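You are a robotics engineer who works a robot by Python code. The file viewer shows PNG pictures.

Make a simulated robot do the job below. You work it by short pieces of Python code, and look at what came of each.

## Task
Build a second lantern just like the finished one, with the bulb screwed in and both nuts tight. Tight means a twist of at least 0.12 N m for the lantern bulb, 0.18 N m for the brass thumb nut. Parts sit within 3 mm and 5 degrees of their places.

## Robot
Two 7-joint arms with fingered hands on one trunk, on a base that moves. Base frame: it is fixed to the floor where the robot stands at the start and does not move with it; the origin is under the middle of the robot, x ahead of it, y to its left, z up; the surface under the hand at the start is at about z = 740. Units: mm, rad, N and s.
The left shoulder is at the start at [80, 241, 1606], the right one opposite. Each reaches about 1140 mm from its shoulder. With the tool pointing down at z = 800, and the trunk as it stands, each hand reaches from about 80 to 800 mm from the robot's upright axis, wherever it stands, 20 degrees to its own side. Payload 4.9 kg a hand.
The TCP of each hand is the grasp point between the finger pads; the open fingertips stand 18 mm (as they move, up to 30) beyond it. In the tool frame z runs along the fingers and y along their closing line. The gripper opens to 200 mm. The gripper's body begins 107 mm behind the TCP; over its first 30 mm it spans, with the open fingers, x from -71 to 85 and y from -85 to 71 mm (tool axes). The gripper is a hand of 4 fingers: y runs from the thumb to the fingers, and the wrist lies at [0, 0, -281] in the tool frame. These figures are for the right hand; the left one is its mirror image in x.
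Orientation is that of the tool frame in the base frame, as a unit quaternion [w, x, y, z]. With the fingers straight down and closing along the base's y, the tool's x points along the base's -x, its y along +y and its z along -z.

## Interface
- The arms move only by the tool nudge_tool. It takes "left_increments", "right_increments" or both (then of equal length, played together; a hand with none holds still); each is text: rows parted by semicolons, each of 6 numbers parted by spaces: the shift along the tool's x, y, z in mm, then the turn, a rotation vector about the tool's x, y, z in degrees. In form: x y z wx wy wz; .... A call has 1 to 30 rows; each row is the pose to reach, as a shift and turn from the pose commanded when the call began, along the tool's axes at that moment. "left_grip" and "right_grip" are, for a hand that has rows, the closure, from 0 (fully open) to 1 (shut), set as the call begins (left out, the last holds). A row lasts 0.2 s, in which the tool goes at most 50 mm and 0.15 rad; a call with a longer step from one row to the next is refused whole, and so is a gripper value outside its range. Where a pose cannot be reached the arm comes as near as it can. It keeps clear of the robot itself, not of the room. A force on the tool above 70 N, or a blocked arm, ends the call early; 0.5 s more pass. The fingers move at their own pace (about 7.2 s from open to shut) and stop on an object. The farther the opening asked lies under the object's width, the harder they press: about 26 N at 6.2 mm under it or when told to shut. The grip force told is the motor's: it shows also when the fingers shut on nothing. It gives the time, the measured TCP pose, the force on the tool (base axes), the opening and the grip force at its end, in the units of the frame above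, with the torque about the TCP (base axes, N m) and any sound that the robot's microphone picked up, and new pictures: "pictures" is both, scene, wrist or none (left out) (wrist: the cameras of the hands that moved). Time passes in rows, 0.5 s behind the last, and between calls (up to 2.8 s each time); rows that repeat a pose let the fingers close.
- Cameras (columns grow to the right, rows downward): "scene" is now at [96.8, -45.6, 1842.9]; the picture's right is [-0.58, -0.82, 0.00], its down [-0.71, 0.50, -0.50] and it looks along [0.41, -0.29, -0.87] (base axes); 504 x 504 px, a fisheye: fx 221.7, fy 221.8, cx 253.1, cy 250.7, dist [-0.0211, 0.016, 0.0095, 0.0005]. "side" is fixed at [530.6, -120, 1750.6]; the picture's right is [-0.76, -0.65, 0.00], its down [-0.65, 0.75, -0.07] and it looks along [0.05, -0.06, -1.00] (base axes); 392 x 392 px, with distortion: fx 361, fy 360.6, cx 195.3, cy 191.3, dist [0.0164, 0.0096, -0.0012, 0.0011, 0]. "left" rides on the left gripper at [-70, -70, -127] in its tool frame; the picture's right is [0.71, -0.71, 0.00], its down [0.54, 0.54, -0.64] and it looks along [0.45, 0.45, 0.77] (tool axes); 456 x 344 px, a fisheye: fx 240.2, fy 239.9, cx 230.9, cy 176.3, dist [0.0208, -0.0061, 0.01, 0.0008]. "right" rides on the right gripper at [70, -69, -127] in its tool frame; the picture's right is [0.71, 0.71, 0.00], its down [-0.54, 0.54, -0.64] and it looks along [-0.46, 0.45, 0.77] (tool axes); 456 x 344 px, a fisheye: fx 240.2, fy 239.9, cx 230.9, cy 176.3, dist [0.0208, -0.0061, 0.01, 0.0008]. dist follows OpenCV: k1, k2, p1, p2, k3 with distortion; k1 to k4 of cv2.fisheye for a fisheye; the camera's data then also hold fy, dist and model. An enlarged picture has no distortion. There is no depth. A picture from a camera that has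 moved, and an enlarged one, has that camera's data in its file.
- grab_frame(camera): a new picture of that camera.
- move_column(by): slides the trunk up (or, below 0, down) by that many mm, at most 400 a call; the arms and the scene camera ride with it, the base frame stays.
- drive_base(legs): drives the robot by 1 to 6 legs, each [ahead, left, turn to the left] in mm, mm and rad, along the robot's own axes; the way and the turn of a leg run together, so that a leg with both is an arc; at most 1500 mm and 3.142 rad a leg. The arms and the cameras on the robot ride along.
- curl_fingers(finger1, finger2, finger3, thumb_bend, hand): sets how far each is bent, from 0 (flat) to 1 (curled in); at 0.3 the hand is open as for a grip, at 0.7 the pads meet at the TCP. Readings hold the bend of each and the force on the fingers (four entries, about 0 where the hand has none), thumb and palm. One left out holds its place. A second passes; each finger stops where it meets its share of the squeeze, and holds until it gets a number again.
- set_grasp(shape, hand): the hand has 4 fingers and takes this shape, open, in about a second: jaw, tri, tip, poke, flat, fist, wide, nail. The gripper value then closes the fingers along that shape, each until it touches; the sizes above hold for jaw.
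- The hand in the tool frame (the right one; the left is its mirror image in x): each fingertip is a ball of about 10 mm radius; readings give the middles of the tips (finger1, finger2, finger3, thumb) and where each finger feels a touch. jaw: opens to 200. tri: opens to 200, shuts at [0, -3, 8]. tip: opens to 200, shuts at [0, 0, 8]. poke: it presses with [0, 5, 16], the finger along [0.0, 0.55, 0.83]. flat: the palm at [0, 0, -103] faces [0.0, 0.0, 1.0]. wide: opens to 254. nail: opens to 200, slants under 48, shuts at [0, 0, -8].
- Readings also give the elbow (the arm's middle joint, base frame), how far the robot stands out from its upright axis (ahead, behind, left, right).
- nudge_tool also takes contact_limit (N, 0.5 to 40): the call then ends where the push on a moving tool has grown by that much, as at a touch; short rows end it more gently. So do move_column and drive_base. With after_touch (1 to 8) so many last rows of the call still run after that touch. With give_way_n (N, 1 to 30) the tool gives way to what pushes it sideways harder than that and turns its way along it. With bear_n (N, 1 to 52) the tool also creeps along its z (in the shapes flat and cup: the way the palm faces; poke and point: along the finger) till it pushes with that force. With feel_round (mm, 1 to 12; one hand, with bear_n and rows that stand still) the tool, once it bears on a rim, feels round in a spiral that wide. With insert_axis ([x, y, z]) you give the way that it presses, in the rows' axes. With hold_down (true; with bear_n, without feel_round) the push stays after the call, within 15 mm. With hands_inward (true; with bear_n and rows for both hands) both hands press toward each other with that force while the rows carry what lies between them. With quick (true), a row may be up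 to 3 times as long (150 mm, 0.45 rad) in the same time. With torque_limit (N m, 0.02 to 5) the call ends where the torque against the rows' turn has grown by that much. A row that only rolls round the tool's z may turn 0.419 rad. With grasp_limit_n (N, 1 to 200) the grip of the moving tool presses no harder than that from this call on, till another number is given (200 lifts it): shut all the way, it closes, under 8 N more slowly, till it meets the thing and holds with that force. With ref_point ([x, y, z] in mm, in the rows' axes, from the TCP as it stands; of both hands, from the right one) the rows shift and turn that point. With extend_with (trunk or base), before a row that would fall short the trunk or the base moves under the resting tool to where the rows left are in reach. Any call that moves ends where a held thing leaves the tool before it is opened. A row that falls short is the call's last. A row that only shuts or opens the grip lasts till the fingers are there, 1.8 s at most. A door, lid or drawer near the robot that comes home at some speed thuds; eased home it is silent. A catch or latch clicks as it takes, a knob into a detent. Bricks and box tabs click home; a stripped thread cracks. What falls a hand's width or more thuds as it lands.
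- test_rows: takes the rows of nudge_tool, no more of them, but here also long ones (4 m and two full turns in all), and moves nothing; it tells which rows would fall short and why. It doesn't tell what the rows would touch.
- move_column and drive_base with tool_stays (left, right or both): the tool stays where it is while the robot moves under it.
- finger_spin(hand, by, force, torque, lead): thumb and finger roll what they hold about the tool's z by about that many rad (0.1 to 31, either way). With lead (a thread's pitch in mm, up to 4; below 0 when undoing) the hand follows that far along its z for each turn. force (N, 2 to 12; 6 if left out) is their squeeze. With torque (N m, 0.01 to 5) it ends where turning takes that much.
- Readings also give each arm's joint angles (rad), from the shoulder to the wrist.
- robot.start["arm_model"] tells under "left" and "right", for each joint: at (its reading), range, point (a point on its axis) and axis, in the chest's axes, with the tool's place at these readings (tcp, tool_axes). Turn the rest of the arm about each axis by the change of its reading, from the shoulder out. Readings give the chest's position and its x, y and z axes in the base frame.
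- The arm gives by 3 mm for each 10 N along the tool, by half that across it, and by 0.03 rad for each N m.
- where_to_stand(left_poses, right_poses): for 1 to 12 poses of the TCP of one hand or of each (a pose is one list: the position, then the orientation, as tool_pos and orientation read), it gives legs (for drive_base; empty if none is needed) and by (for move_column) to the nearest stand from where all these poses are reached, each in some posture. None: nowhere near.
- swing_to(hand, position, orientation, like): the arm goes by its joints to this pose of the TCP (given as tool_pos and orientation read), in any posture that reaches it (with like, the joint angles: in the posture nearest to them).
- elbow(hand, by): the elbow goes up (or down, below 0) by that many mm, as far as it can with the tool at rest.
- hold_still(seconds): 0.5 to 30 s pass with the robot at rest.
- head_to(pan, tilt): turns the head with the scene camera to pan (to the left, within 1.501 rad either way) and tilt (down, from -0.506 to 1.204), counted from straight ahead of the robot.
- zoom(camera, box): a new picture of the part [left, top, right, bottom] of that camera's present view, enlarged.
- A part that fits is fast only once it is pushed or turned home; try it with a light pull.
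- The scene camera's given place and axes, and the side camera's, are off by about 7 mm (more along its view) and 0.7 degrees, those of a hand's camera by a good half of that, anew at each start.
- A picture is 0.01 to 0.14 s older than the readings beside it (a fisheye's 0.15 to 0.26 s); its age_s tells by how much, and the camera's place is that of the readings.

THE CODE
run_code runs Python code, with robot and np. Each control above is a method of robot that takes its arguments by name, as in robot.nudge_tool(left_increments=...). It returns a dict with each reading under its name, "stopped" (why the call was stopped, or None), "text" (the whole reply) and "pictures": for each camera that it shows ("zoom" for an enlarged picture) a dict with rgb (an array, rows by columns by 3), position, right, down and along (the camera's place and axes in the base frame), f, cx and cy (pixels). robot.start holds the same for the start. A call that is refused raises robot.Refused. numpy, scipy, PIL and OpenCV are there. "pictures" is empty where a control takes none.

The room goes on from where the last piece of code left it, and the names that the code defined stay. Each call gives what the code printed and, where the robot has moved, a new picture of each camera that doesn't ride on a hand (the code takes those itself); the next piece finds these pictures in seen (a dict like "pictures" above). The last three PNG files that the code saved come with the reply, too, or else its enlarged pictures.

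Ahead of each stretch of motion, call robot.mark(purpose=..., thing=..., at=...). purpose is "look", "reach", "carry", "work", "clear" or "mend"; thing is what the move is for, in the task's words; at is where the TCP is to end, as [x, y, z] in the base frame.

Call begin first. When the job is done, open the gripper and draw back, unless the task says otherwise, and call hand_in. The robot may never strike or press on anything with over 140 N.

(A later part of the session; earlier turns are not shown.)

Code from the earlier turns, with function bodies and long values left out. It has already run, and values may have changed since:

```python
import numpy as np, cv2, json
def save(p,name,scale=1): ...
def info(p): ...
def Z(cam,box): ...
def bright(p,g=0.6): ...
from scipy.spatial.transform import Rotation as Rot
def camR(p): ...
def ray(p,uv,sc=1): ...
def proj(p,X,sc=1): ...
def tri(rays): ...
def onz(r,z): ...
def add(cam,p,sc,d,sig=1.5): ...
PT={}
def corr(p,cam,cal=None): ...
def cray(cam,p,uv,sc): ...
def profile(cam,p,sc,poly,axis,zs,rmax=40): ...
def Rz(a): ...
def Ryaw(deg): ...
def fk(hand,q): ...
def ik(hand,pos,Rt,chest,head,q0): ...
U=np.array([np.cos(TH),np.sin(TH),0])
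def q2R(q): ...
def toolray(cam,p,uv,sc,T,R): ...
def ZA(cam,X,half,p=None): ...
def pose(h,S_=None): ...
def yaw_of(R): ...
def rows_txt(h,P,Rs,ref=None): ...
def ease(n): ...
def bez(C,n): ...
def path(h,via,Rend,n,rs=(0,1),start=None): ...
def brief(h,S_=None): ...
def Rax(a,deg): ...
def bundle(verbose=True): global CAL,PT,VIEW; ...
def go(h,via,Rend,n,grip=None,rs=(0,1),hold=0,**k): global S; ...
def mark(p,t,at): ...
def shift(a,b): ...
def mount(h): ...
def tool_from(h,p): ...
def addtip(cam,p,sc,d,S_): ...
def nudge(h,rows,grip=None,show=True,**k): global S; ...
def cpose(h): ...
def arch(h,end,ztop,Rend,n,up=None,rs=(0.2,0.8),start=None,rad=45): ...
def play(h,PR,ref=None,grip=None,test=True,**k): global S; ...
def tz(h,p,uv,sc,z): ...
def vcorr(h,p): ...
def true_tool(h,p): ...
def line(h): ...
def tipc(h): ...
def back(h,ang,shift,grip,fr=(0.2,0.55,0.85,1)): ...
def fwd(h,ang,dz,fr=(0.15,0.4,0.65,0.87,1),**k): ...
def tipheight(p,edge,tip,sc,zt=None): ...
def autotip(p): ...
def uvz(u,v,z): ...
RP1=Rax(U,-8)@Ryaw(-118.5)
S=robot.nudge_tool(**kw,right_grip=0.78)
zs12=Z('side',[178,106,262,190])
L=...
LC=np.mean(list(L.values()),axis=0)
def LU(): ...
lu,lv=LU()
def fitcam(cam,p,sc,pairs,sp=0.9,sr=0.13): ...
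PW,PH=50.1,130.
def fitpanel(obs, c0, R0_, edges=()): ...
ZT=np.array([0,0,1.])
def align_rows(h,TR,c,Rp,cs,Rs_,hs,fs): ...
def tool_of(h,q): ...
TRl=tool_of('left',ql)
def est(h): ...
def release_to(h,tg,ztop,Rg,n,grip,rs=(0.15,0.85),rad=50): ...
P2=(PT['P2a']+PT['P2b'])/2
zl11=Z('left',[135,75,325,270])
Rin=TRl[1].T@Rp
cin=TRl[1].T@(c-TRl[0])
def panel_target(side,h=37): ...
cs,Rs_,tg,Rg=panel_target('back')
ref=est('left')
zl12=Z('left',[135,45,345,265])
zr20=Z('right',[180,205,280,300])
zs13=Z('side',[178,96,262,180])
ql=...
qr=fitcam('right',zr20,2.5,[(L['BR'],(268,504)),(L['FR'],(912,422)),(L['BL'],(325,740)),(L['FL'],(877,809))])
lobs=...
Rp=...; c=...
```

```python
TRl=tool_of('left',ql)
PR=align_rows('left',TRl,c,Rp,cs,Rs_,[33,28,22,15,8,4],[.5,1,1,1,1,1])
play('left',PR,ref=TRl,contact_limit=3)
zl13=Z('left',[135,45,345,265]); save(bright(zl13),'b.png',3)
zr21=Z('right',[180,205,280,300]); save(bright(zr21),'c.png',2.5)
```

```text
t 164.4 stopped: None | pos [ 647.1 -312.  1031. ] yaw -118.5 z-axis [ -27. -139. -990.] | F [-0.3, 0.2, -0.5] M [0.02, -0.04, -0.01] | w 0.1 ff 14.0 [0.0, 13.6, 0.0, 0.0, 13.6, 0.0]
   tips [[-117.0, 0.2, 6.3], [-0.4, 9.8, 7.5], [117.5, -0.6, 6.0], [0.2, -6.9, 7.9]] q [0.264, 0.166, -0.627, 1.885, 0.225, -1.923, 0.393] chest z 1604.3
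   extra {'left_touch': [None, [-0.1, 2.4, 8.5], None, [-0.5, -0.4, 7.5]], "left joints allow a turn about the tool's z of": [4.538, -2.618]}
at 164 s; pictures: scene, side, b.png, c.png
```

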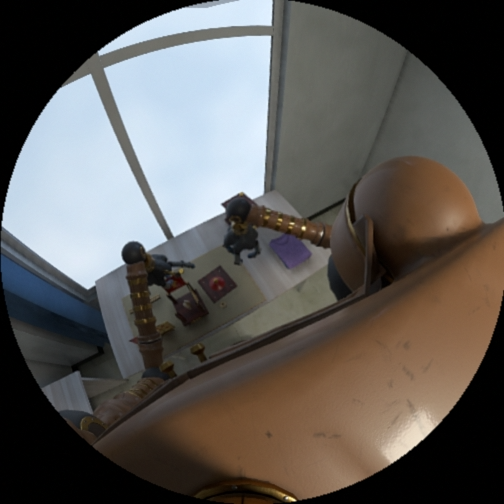

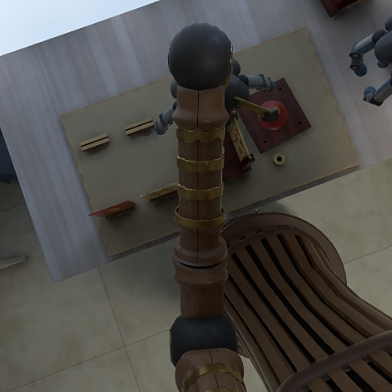

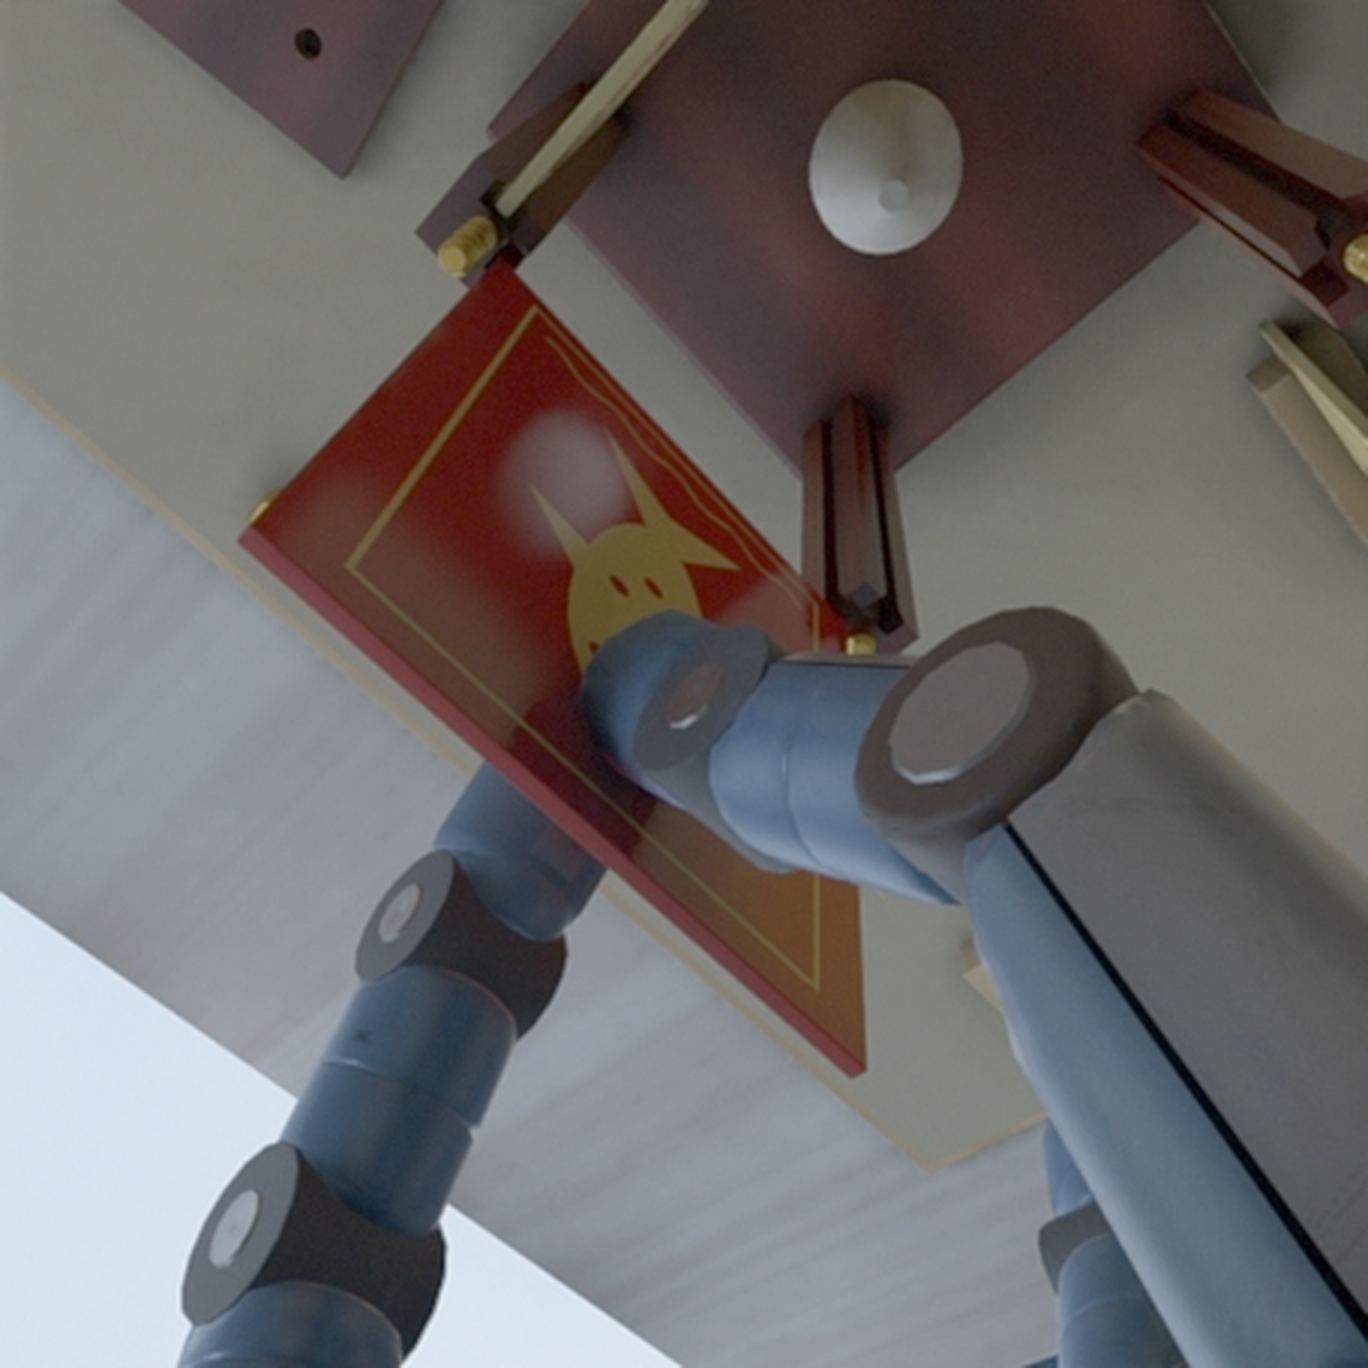

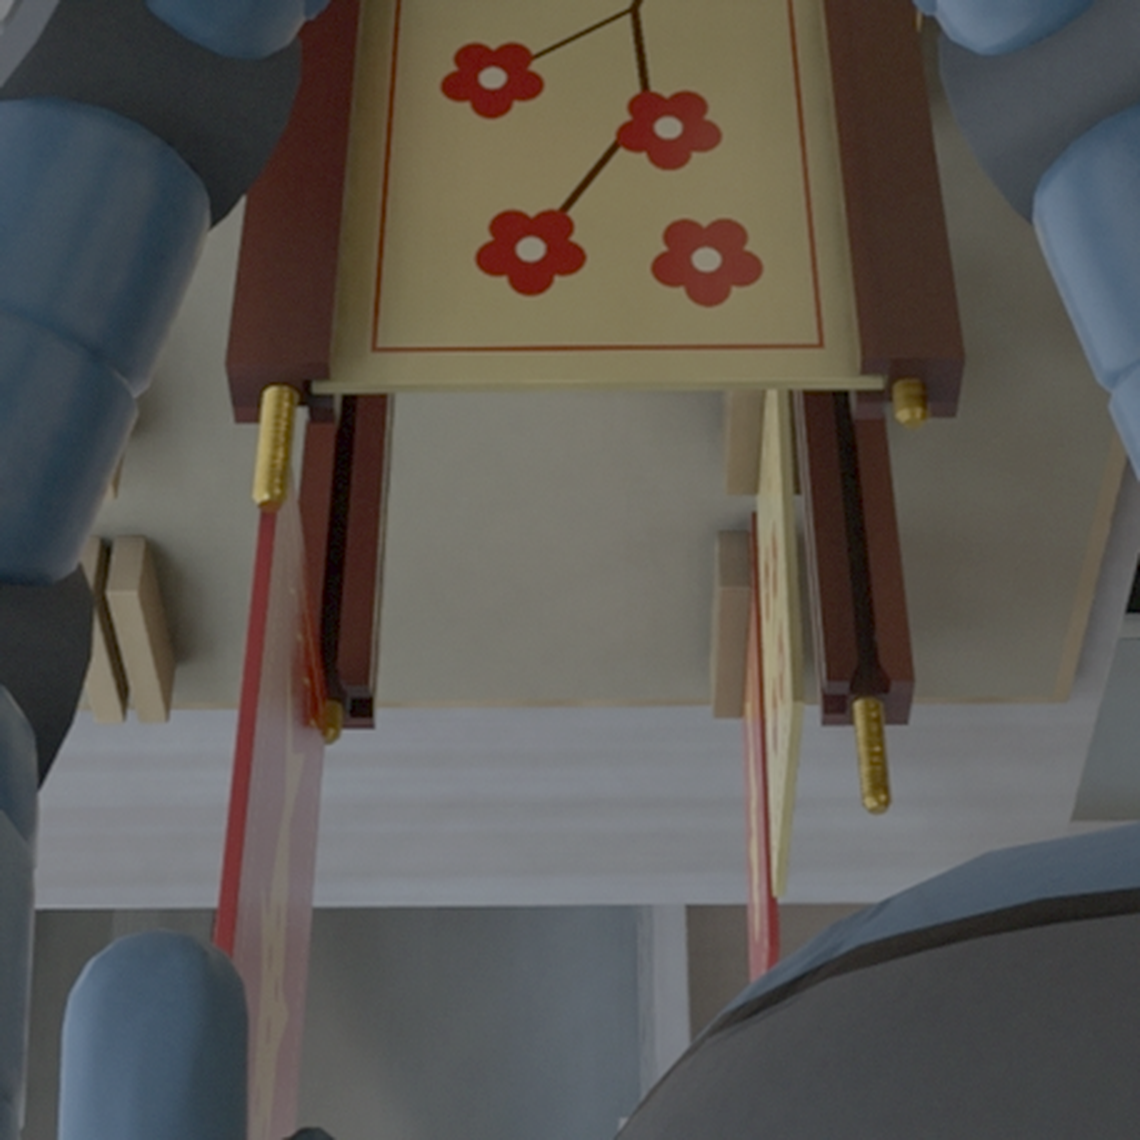

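```python
ql=fitcam('left',zl13,3,[(L['BR'],(451,262)),(L['BL'],(860,652)),(L['tip'],(893,196)),(PT['h1'],(308,44)),(PT['r1'],(344,179))])
c,Rp=fitpanel([(ql,3,m,uv) for m,uv in lobs]+[(qr,2.5,(-PW,-1.5,0),(328,706))],cs,Rs_,[(qr,2.5,(PW,1.5,0),(216,930)),(qr,2.5,(PW,1.5,0),(258,520)),(qr,2.5,(-PW,-1.5,0),(294,1120))])
off=Rs_.T@(c-cs); assert abs(off[0])<1.5 and abs(off[1])<2
TRl=tool_of('left',ql)
hs=[2,0,-3,-7,-15,-30,-50,-70,-90,-110,-122,-126.5,-128.5,-130,-131.5]
PR=align_rows('left',TRl,c,Rp,cs,Rs_,hs,[.6]+[1]*14)
play('left',PR,ref=TRl,contact_limit=3)
T,R,l=cpose('left'); print(PR[0][-1])
save(bright(l),'b.png',2)
```

```text
left view corr [ 1.04 -0.89 -0.84 -0.05 -0.07 -0.02] res [0.31 0.13 0.3  0.13 0.4 ]
res [0.17 0.53 0.08 0.28 0.15 0.31 0.29] [-0.06 -0.15 -0.44] dH -0.3822628925152203
bottom offset (width,normal,up) [-0.65  0.99  4.24] rot deg [ 0.14  0.12 -0.1 ] sd [0.18 0.16 0.32] [0.1  0.12 0.1 ]
t 169.9 stopped: stopped in row 10 (left hand): the force on the tool changed by as much as was asked; the commanded pose now lies on the row's line, as far along as the tool got | pos [ 645.9 -311.7  924.7] yaw -118.6 z-axis [ -25. -138. -990.] | F [0.4, 2.1, -0.5] M [0.05, -0.02, 0.03] | w 0.1 ff 13.7 [0.0, 13.6, 0.0, 0.0, 13.6, 0.0]
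   tips [[-116.2, 0.2, 5.3], [-0.4, 9.8, 7.5], [116.0, -0.6, 5.8], [0.2, -6.9, 7.9]] q [0.264, 0.101, -0.614, 1.686, 0.173, -1.681, 0.321] chest z 1604.3
   extra {'left_touch': [None, [0.5, 3.1, 8.1], None, [-0.2, -0.1, 7.6]], "left joints allow a turn about the tool's z of": [3.316, -2.618], 'stopped in row 10 (left hand)': "the force on the tool changed by as much as was asked; the commanded pose now lies on the row's line, as far along as the tool got"}
   cam-pose [ 645.62 -313.34  925.54] yaw -118.58 z-axis [ -24. -138. -990.]
[ 644.62 -311.62  896.16]
at 170 s; pictures: scene, side, b.png
```

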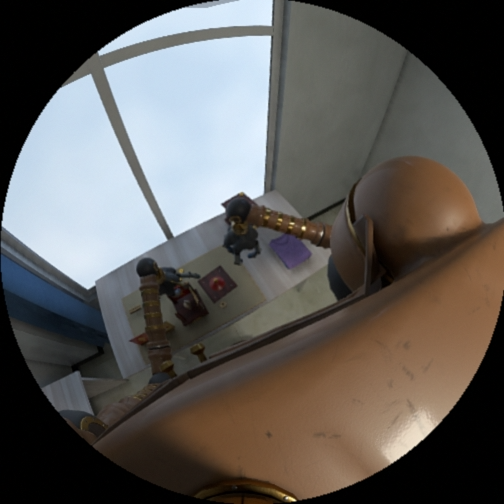

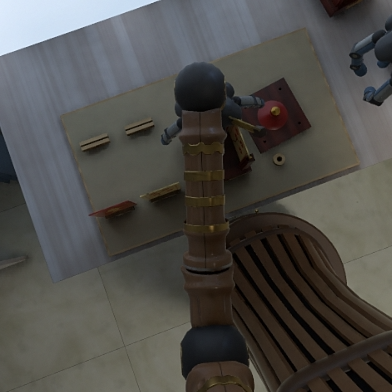

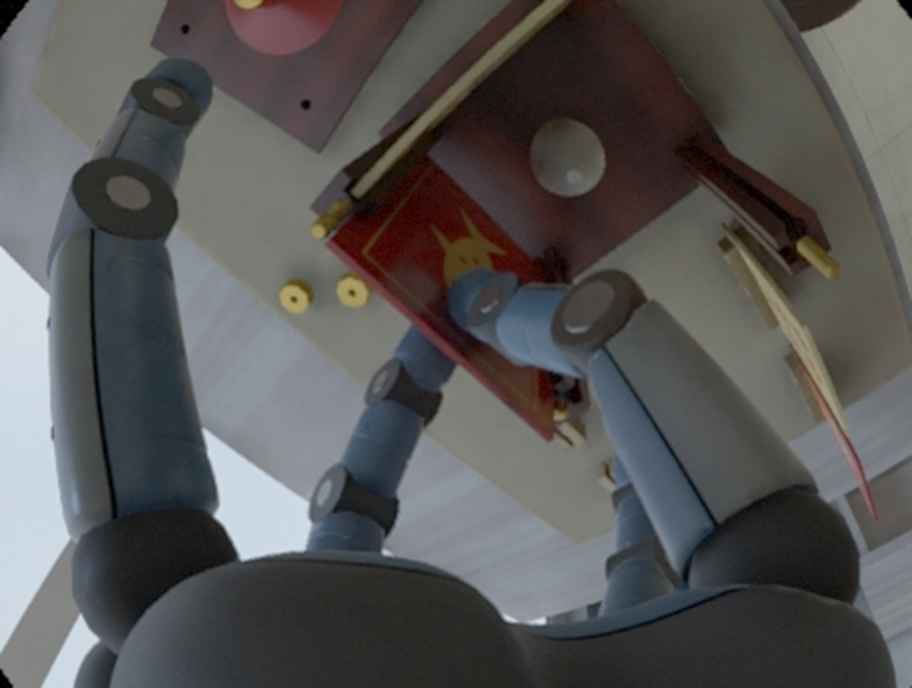

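```python
def shift_rows(h,vecs,**k):
    T,R=pose(h); return nudge(h,[[*(R.T@np.array(v,float)),0,0,0] for v in vecs],**k)
shift_rows('left',[1.2*lv-[0,0,z] for z in (4,12,20,24,26,27.5,29,30.5)],contact_limit=5)
T,R,l=cpose('left')
zl14=Z('left',[135,45,345,265]); save(bright(zl14),'b.png',2.5)
```

```text
t 172.2 stopped: stopped in row 8 (left hand): the force on the tool changed by as much as was asked; the commanded pose now lies on the row's line, as far along as the tool got | pos [ 646.2 -312.4  899.8] yaw -118.6 z-axis [ -30. -141. -990.] | F [0.5, 1.0, 0.4] M [0.0, 0.0, -0.01] | w 0.1 ff 14.4 [0.0, 14.3, 0.0, 0.0, 14.3, 0.0]
   tips [[-116.2, 0.2, 5.3], [-0.4, 9.8, 7.5], [116.0, -0.6, 5.8], [0.2, -6.9, 7.9]] q [0.26, 0.098, -0.609, 1.627, 0.176, -1.623, 0.309] chest z 1604.3
   extra {'left_touch': [None, [0.5, 3.3, 8.2], None, [-0.2, 0.0, 8.6]], "left joints allow a turn about the tool's z of": [3.316, -2.618], 'stopped in row 8 (left hand)': "the force on the tool changed by as much as was asked; the commanded pose now lies on the row's line, as far along as the tool got"}
   cam-pose [ 646.61 -312.64  900.7 ] yaw -118.57 z-axis [ -29. -141. -990.]
at 172 s; pictures: scene, side, b.png
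```

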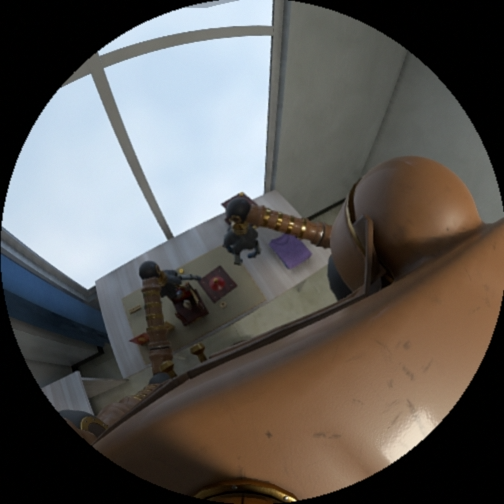

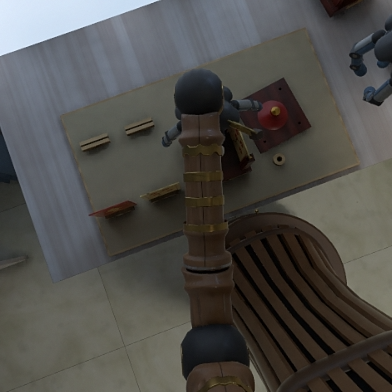

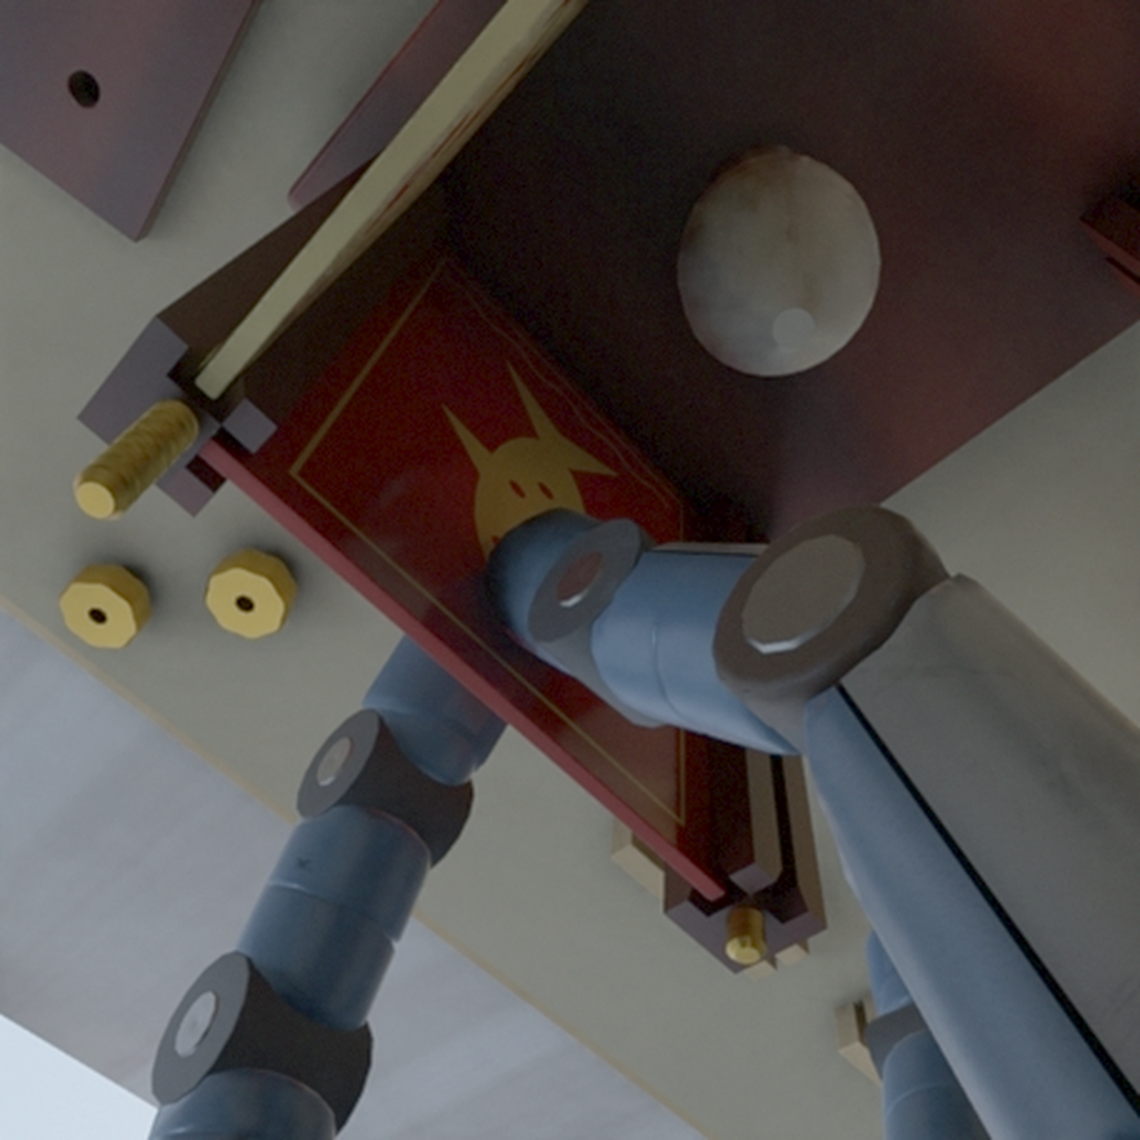

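```python
Rin=TRl[1].T@Rp; cin=TRl[1].T@(c-TRl[0]); print(cin); Rin8,cin8=Rin.copy(),cin.copy()
P3=(PT['P3a']+PT['P3b'])/2
RP3=Rax(U,-12)@Ryaw(-118.5)
tg=P3+[0,0,-17]-RP3@[0,0.3,8]
mark('reach','fish panel',tg)
release_to('left',tg,1000,RP3,20,0.87,rs=(0.5,0.9))
T,R,l=cpose('left'); print(tg)
zl15=Z('left',[135,75,325,270]); save(bright(zl15),'b.png',3); save(bright(l),'a.png',2)
```

```text
[ 15.63  -2.15 118.15]
t 177.9 stopped: None | pos [700.5   1.  866.9] yaw -118.2 z-axis [ -99. -182. -978.] | F [-0.3, 0.5, 0.5] M [-0.01, -0.02, -0.02] | w 25.3 ff 0.1 [0.1, 0.1, 0.0, 0.1, 0.2, 0.1]
   tips [[-145.9, 0.0, -13.2], [-0.6, 23.5, 7.8], [145.3, 0.0, -13.1], [0.4, -23.4, 8.1]] q [0.599, -0.044, -0.164, 1.679, 0.182, -1.728, -0.461] chest z 1606.0
   extra {"left joints allow a turn about the tool's z of": [2.443, -3.491]}
   cam-pose [701.21   1.08 867.06] yaw -118.19 z-axis [ -98. -182. -978.]
[701.86   1.34 867.41]
at 178 s; pictures: scene, side, b.png, a.png
```

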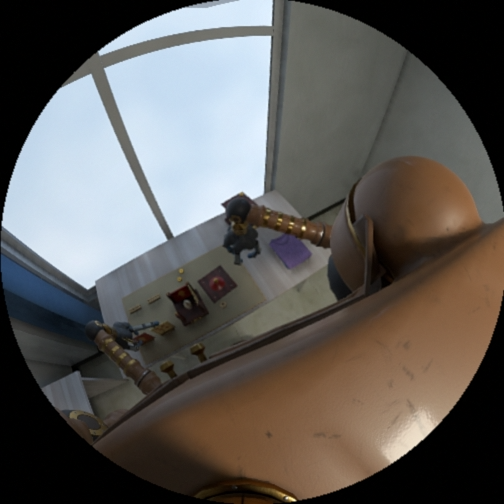

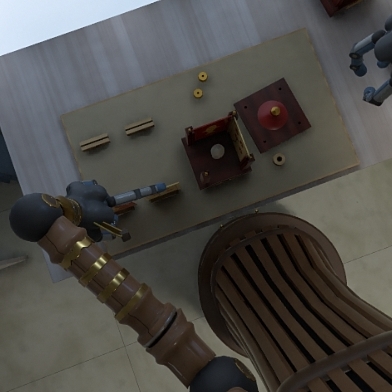

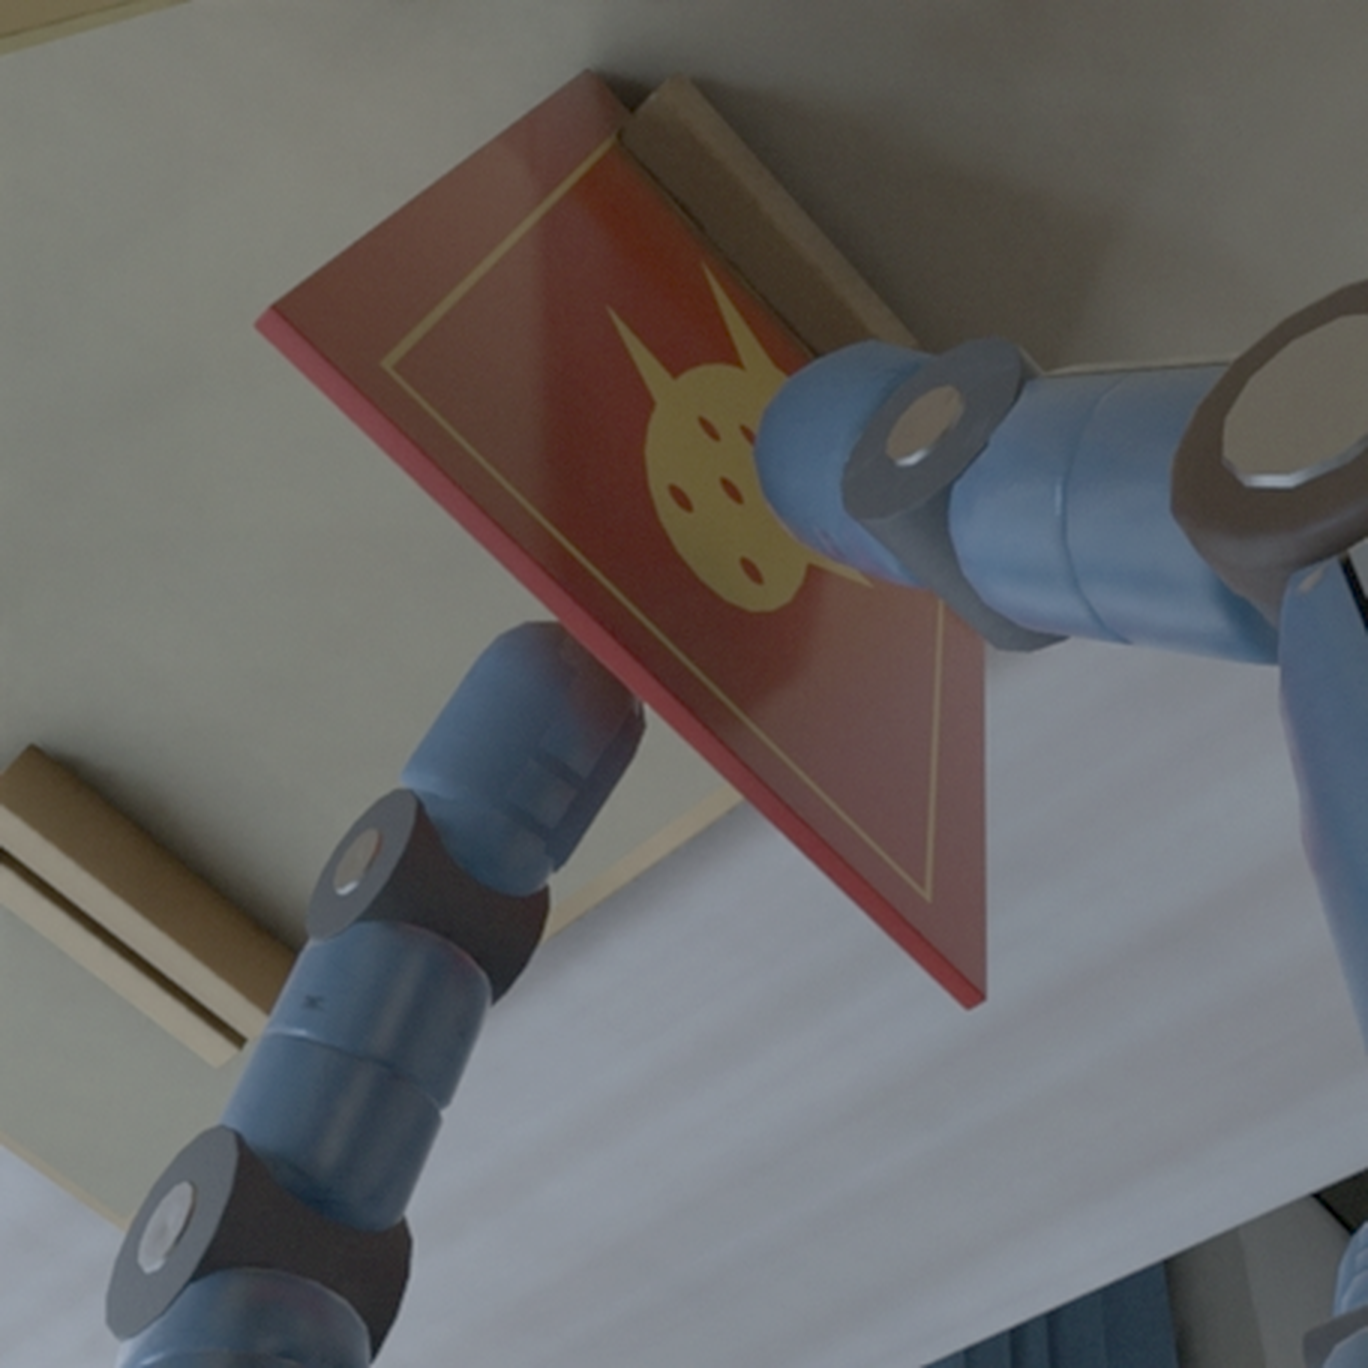

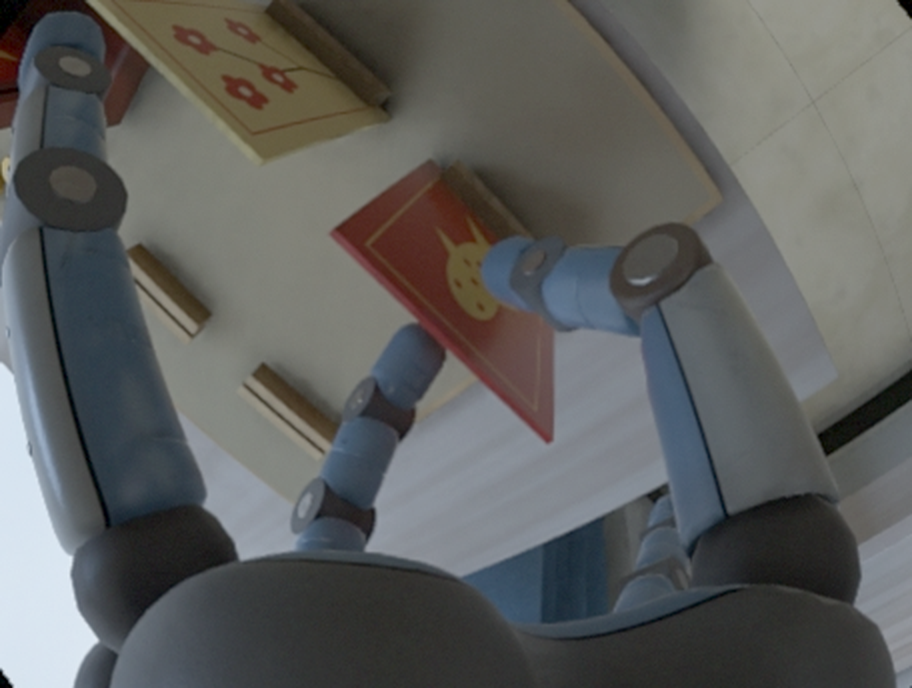

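```python
zs14=Z('side',[178,106,262,190]); save(bright(zs14),'a.png',3)
def track(p0,p1,uv,sc,half=7):
    g=lambda p:cv2.resize(p['rgb'].astype(np.float32),None,fx=sc,fy=sc,interpolation=cv2.INTER_CUBIC)
    A,B_=g(p0),g(p1); h=int(half*sc); u,v=int(uv[0]),int(uv[1]); m=int(12*sc)
    x0=max(u-h-m,0); y0=max(v-h-m,0)
    R_=cv2.matchTemplate(B_[y0:v+h+m+1,x0:u+h+m+1],A[v-h:v+h+1,u-h:u+h+1],cv2.TM_CCOEFF_NORMED)
    _,mx,_,loc=cv2.minMaxLoc(R_); return (x0+loc[0]+h,y0+loc[1]+h),round(mx,2)
PIN0={'BL':(161,334),'BR':(791,82),'FR':(1018,720),'FL':(396,939)}
print({k:track(zs12,zs14,uv,3) for k,uv in PIN0.items()})
q_=fitcam('left',zl15,3,[(PT['P3b'],(264,315)),(PT['P3a'],(978,1004))]); T,R=tool_of('left',q_); print('panel top centre in tool',R.T@(P3-T))
def inhand(tilt,depth,off=0):
    D=Rax([0,1,0],tilt-8); piv=np.array([0,1,8.])
    Rn=D@Rin8; return Rn,piv+D@(cin8-piv)+Rn@[off,0,depth-17.5]
Rin,cin=inhand(12,17.5); print(cin)
cs,Rs_,tg,Rg=panel_target('front')
ref=est('left'); PR=arch('left',tg,tg[2]+7,Rg,19,start=ref,rs=(0.15,1),rad=50)
t=robot.test_rows(left_increments=rows_txt('left',*PR,ref=ref))['text']; print(t)
if t.startswith('every'):
    nudge('left',[[0]*6],grip=1,grasp_limit_n=14)
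    assert S['left_finger forces'][1]>4
    mark('carry','fish panel',tg-[0,0,166])
    play('left',PR,ref=ref,test=False)
    T,R,l=cpose('left')
    zl16=Z('left',[135,45,345,265]); save(bright(zl16),'b.png',3)
    zr22=Z('right',[180,205,280,300]); save(bright(zr22),'c.png',2.5)
```

```text
{'BL': ((161, 334), 0.99), 'BR': ((791, 82), 0.99), 'FR': ((1019, 720), 0.91), 'FL': ((396, 939), 0.97)}
left view corr [ 0.81 -0.8  -0.15  0.04  0.04  0.02] res [0.08 0.02]
panel top centre in tool [-3.17  1.94 -9.54]
[ 23.27  -2.15 116.8 ]
every row is in reach
left fingertips at the last pose, as now bent (base frame): [[478.0, -379.0, 1106.0], [567.0, -270.0, 1057.0], [618.0, -130.0, 1046.0], [526.0, -248.0, 1055.0]]
t 179.2 stopped: None | pos [700.5   1.1 867. ] yaw -118.2 z-axis [ -98. -184. -978.] | F [-0.1, -0.4, -0.3] M [0.0, -0.03, -0.04] | w 0.0 ff 14.3 [0.0, 8.1, 0.1, 0.1, 8.0, 0.0]
   tips [[-143.0, 0.0, -10.9], [-0.1, 9.1, 8.0], [142.4, 0.6, -11.0], [0.1, -8.1, 7.8]] q [0.599, -0.045, -0.164, 1.679, 0.182, -1.728, -0.461] chest z 1606.0
   extra {'left_mean force': [-0.11, 0.17, 0.3], 'left_touch': [None, [0.1, 1.8, 7.7], None, [0.0, -0.6, 8.7]], 'right_mean force': [0.08, 0.1, -0.23], "left joints allow a turn about the tool's z of": [2.443, -3.491]}
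t 189.2 stopped: None | pos [ 545.5 -256.3 1064.3] yaw -118.7 z-axis [ -62. -201. -978.] | F [1.1, -0.1, 0.2] M [0.02, 0.03, 0.0] | w 0.0 ff 14.2 [0.1, 13.0, 0.0, 0.1, 13.1, 0.0]
   tips [[-116.8, 0.3, 6.1], [0.4, 9.7, 7.5], [114.6, -0.3, 6.3], [0.2, -8.0, 6.9]] q [-1.686, -0.283, 1.19, 2.213, 0.456, -1.922, 0.668] chest z 1605.5
   extra {'left_touch': [None, [0.2, 3.3, 7.6], None, [-0.4, -0.3, 8.7]], "left joints allow a turn about the tool's z of": [3.84, -2.443]}
   cam-pose [ 545.71 -256.83 1065.3 ] yaw -118.66 z-axis [ -61. -200. -978.]
at 189 s; pictures: scene, side, a.png, b.png, c.png
```

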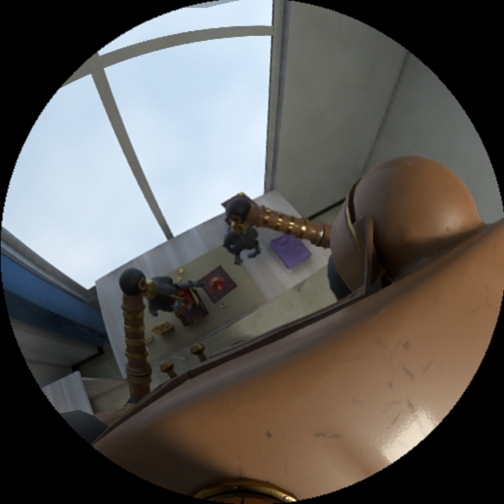

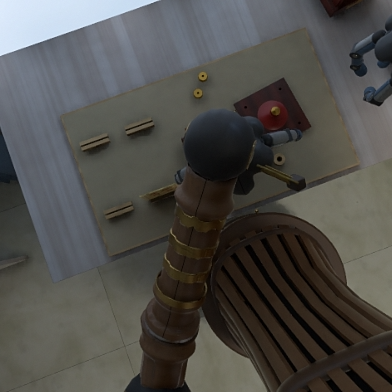

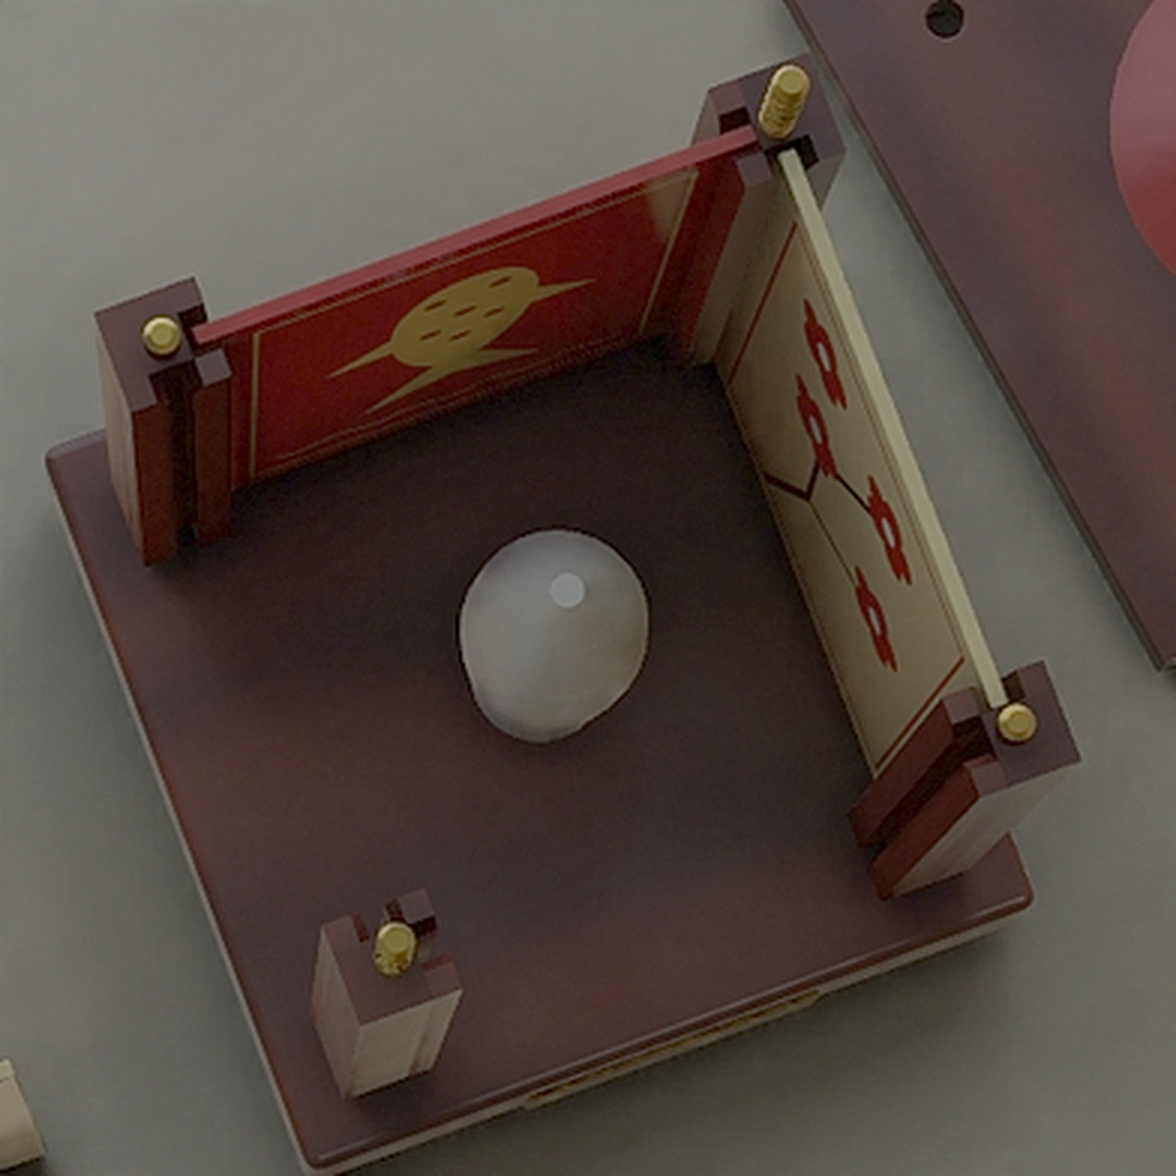

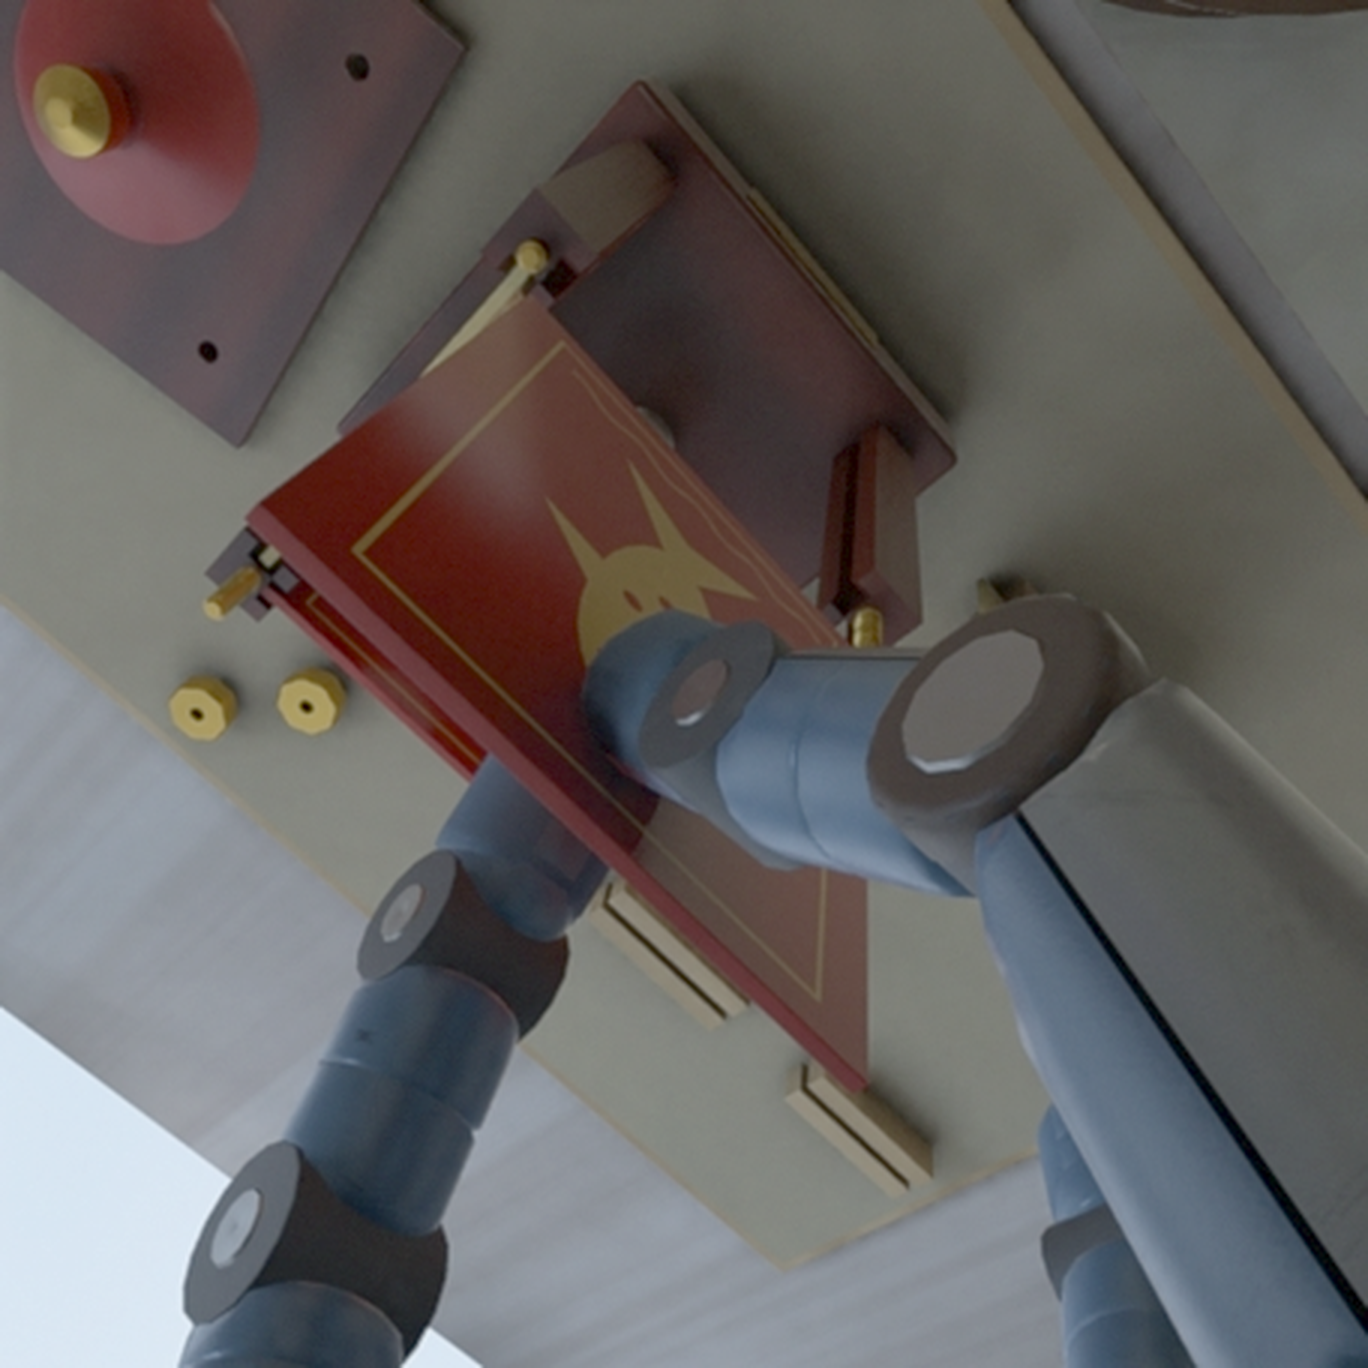

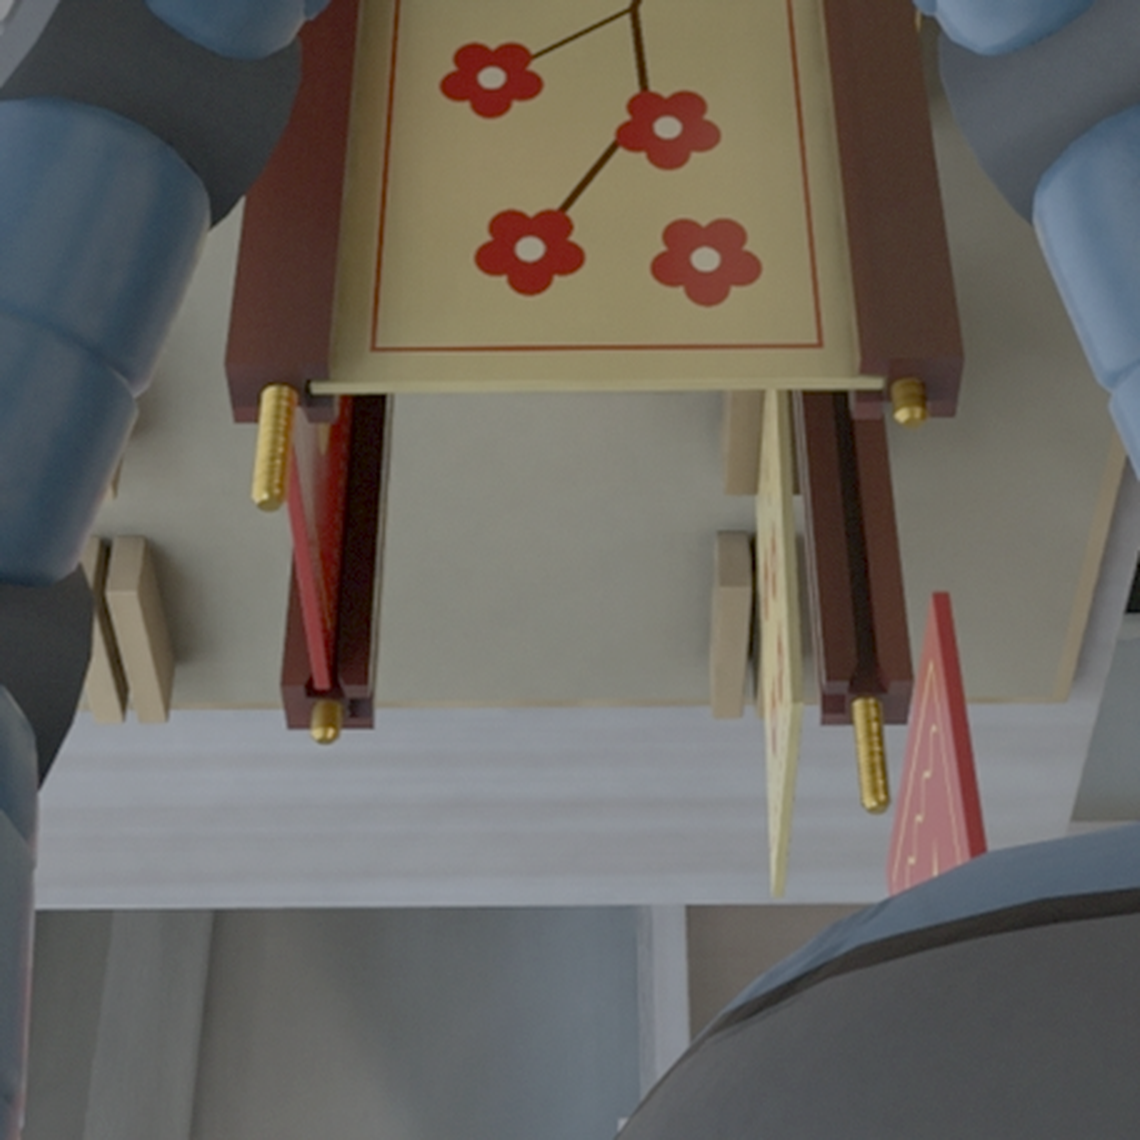

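```python
ql=fitcam('left',zl16,3,[(L['BR'],(213,610)),(L['FR'],(528,260)),(PT['h1'],(208,352)),(PT['r1'],(241,448)),(PT['h4'],(357,67)),(PT['n1'],(196,714)),(PT['n2'],(306,707))])
lobs=[((PW,-1.5,0),(533,293)),((PW,-1.5,PH),(262,502)),((PW,1.5,PH),(245,519)),((-PW,-1.5,PH),(869,1083)),((-PW,1.5,PH),(853,1093)),((-PW,-1.5,0),(860,655))]
c,Rp=fitpanel([(ql,3,m,uv) for m,uv in lobs[:5]]+[(qr,2.5,(PW,-1.5,0),(949,593)),(qr,2.5,(PW,1.5,0),(932,593)),(qr,2.5,(-PW,1.5,0),(887,872))],cs,Rs_,[(qr,2.5,(PW,-1.5,0),(987,850)),(ql,3,(-PW,-1.5,0),(865,885))])
off=Rs_.T@(c-cs); assert abs(off[0])<5 and abs(off[1])<5
TRl=tool_of('left',ql)
PR=align_rows('left',TRl,c,Rp,cs,Rs_,[35,30,23,15,8,4],[.5,1,1,1,1,1])
play('left',PR,ref=TRl,contact_limit=3)
zl17=Z('left',[135,45,345,265]); save(bright(zl17),'b.png',3)
zr23=Z('right',[180,205,280,300]); save(bright(zr23),'c.png',2.5)
```

```text
left view corr [ 0.78 -0.33 -0.69 -0.06  0.01 -0.06] res [0.02 0.21 0.2  1.12 0.38 0.45 0.07]
res [0.56 0.06 0.13 0.05 0.35 0.22 0.05 0.08] [-0.4  -0.45] dH -0.4579741630683824
bottom offset (width,normal,up) [-1.45 -2.16 38.54] rot deg [ 1.24  0.16 -0.22] sd [0.14 0.2  0.18] [0.11 0.11 0.11]
t 191.1 stopped: None | pos [ 552.1 -260.3 1029.8] yaw -118.7 z-axis [ -80. -193. -978.] | F [-0.3, 0.5, -0.3] M [-0.03, -0.01, 0.0] | w 0.0 ff 14.1 [0.0, 12.6, 0.1, 0.1, 12.5, 0.0]
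   tips [[-115.2, 0.0, 5.3], [0.5, 9.7, 8.2], [114.6, -0.3, 6.3], [-0.4, -6.9, 8.1]] q [-1.607, -0.257, 1.124, 2.128, 0.429, -1.864, 0.607] chest z 1605.6
   extra {'left_touch': [None, [-0.2, 2.5, 7.7], None, [-0.1, -1.5, 7.3]], "left joints allow a turn about the tool's z of": [3.84, -2.443]}
at 191 s; pictures: scene, side, b.png, c.png
```

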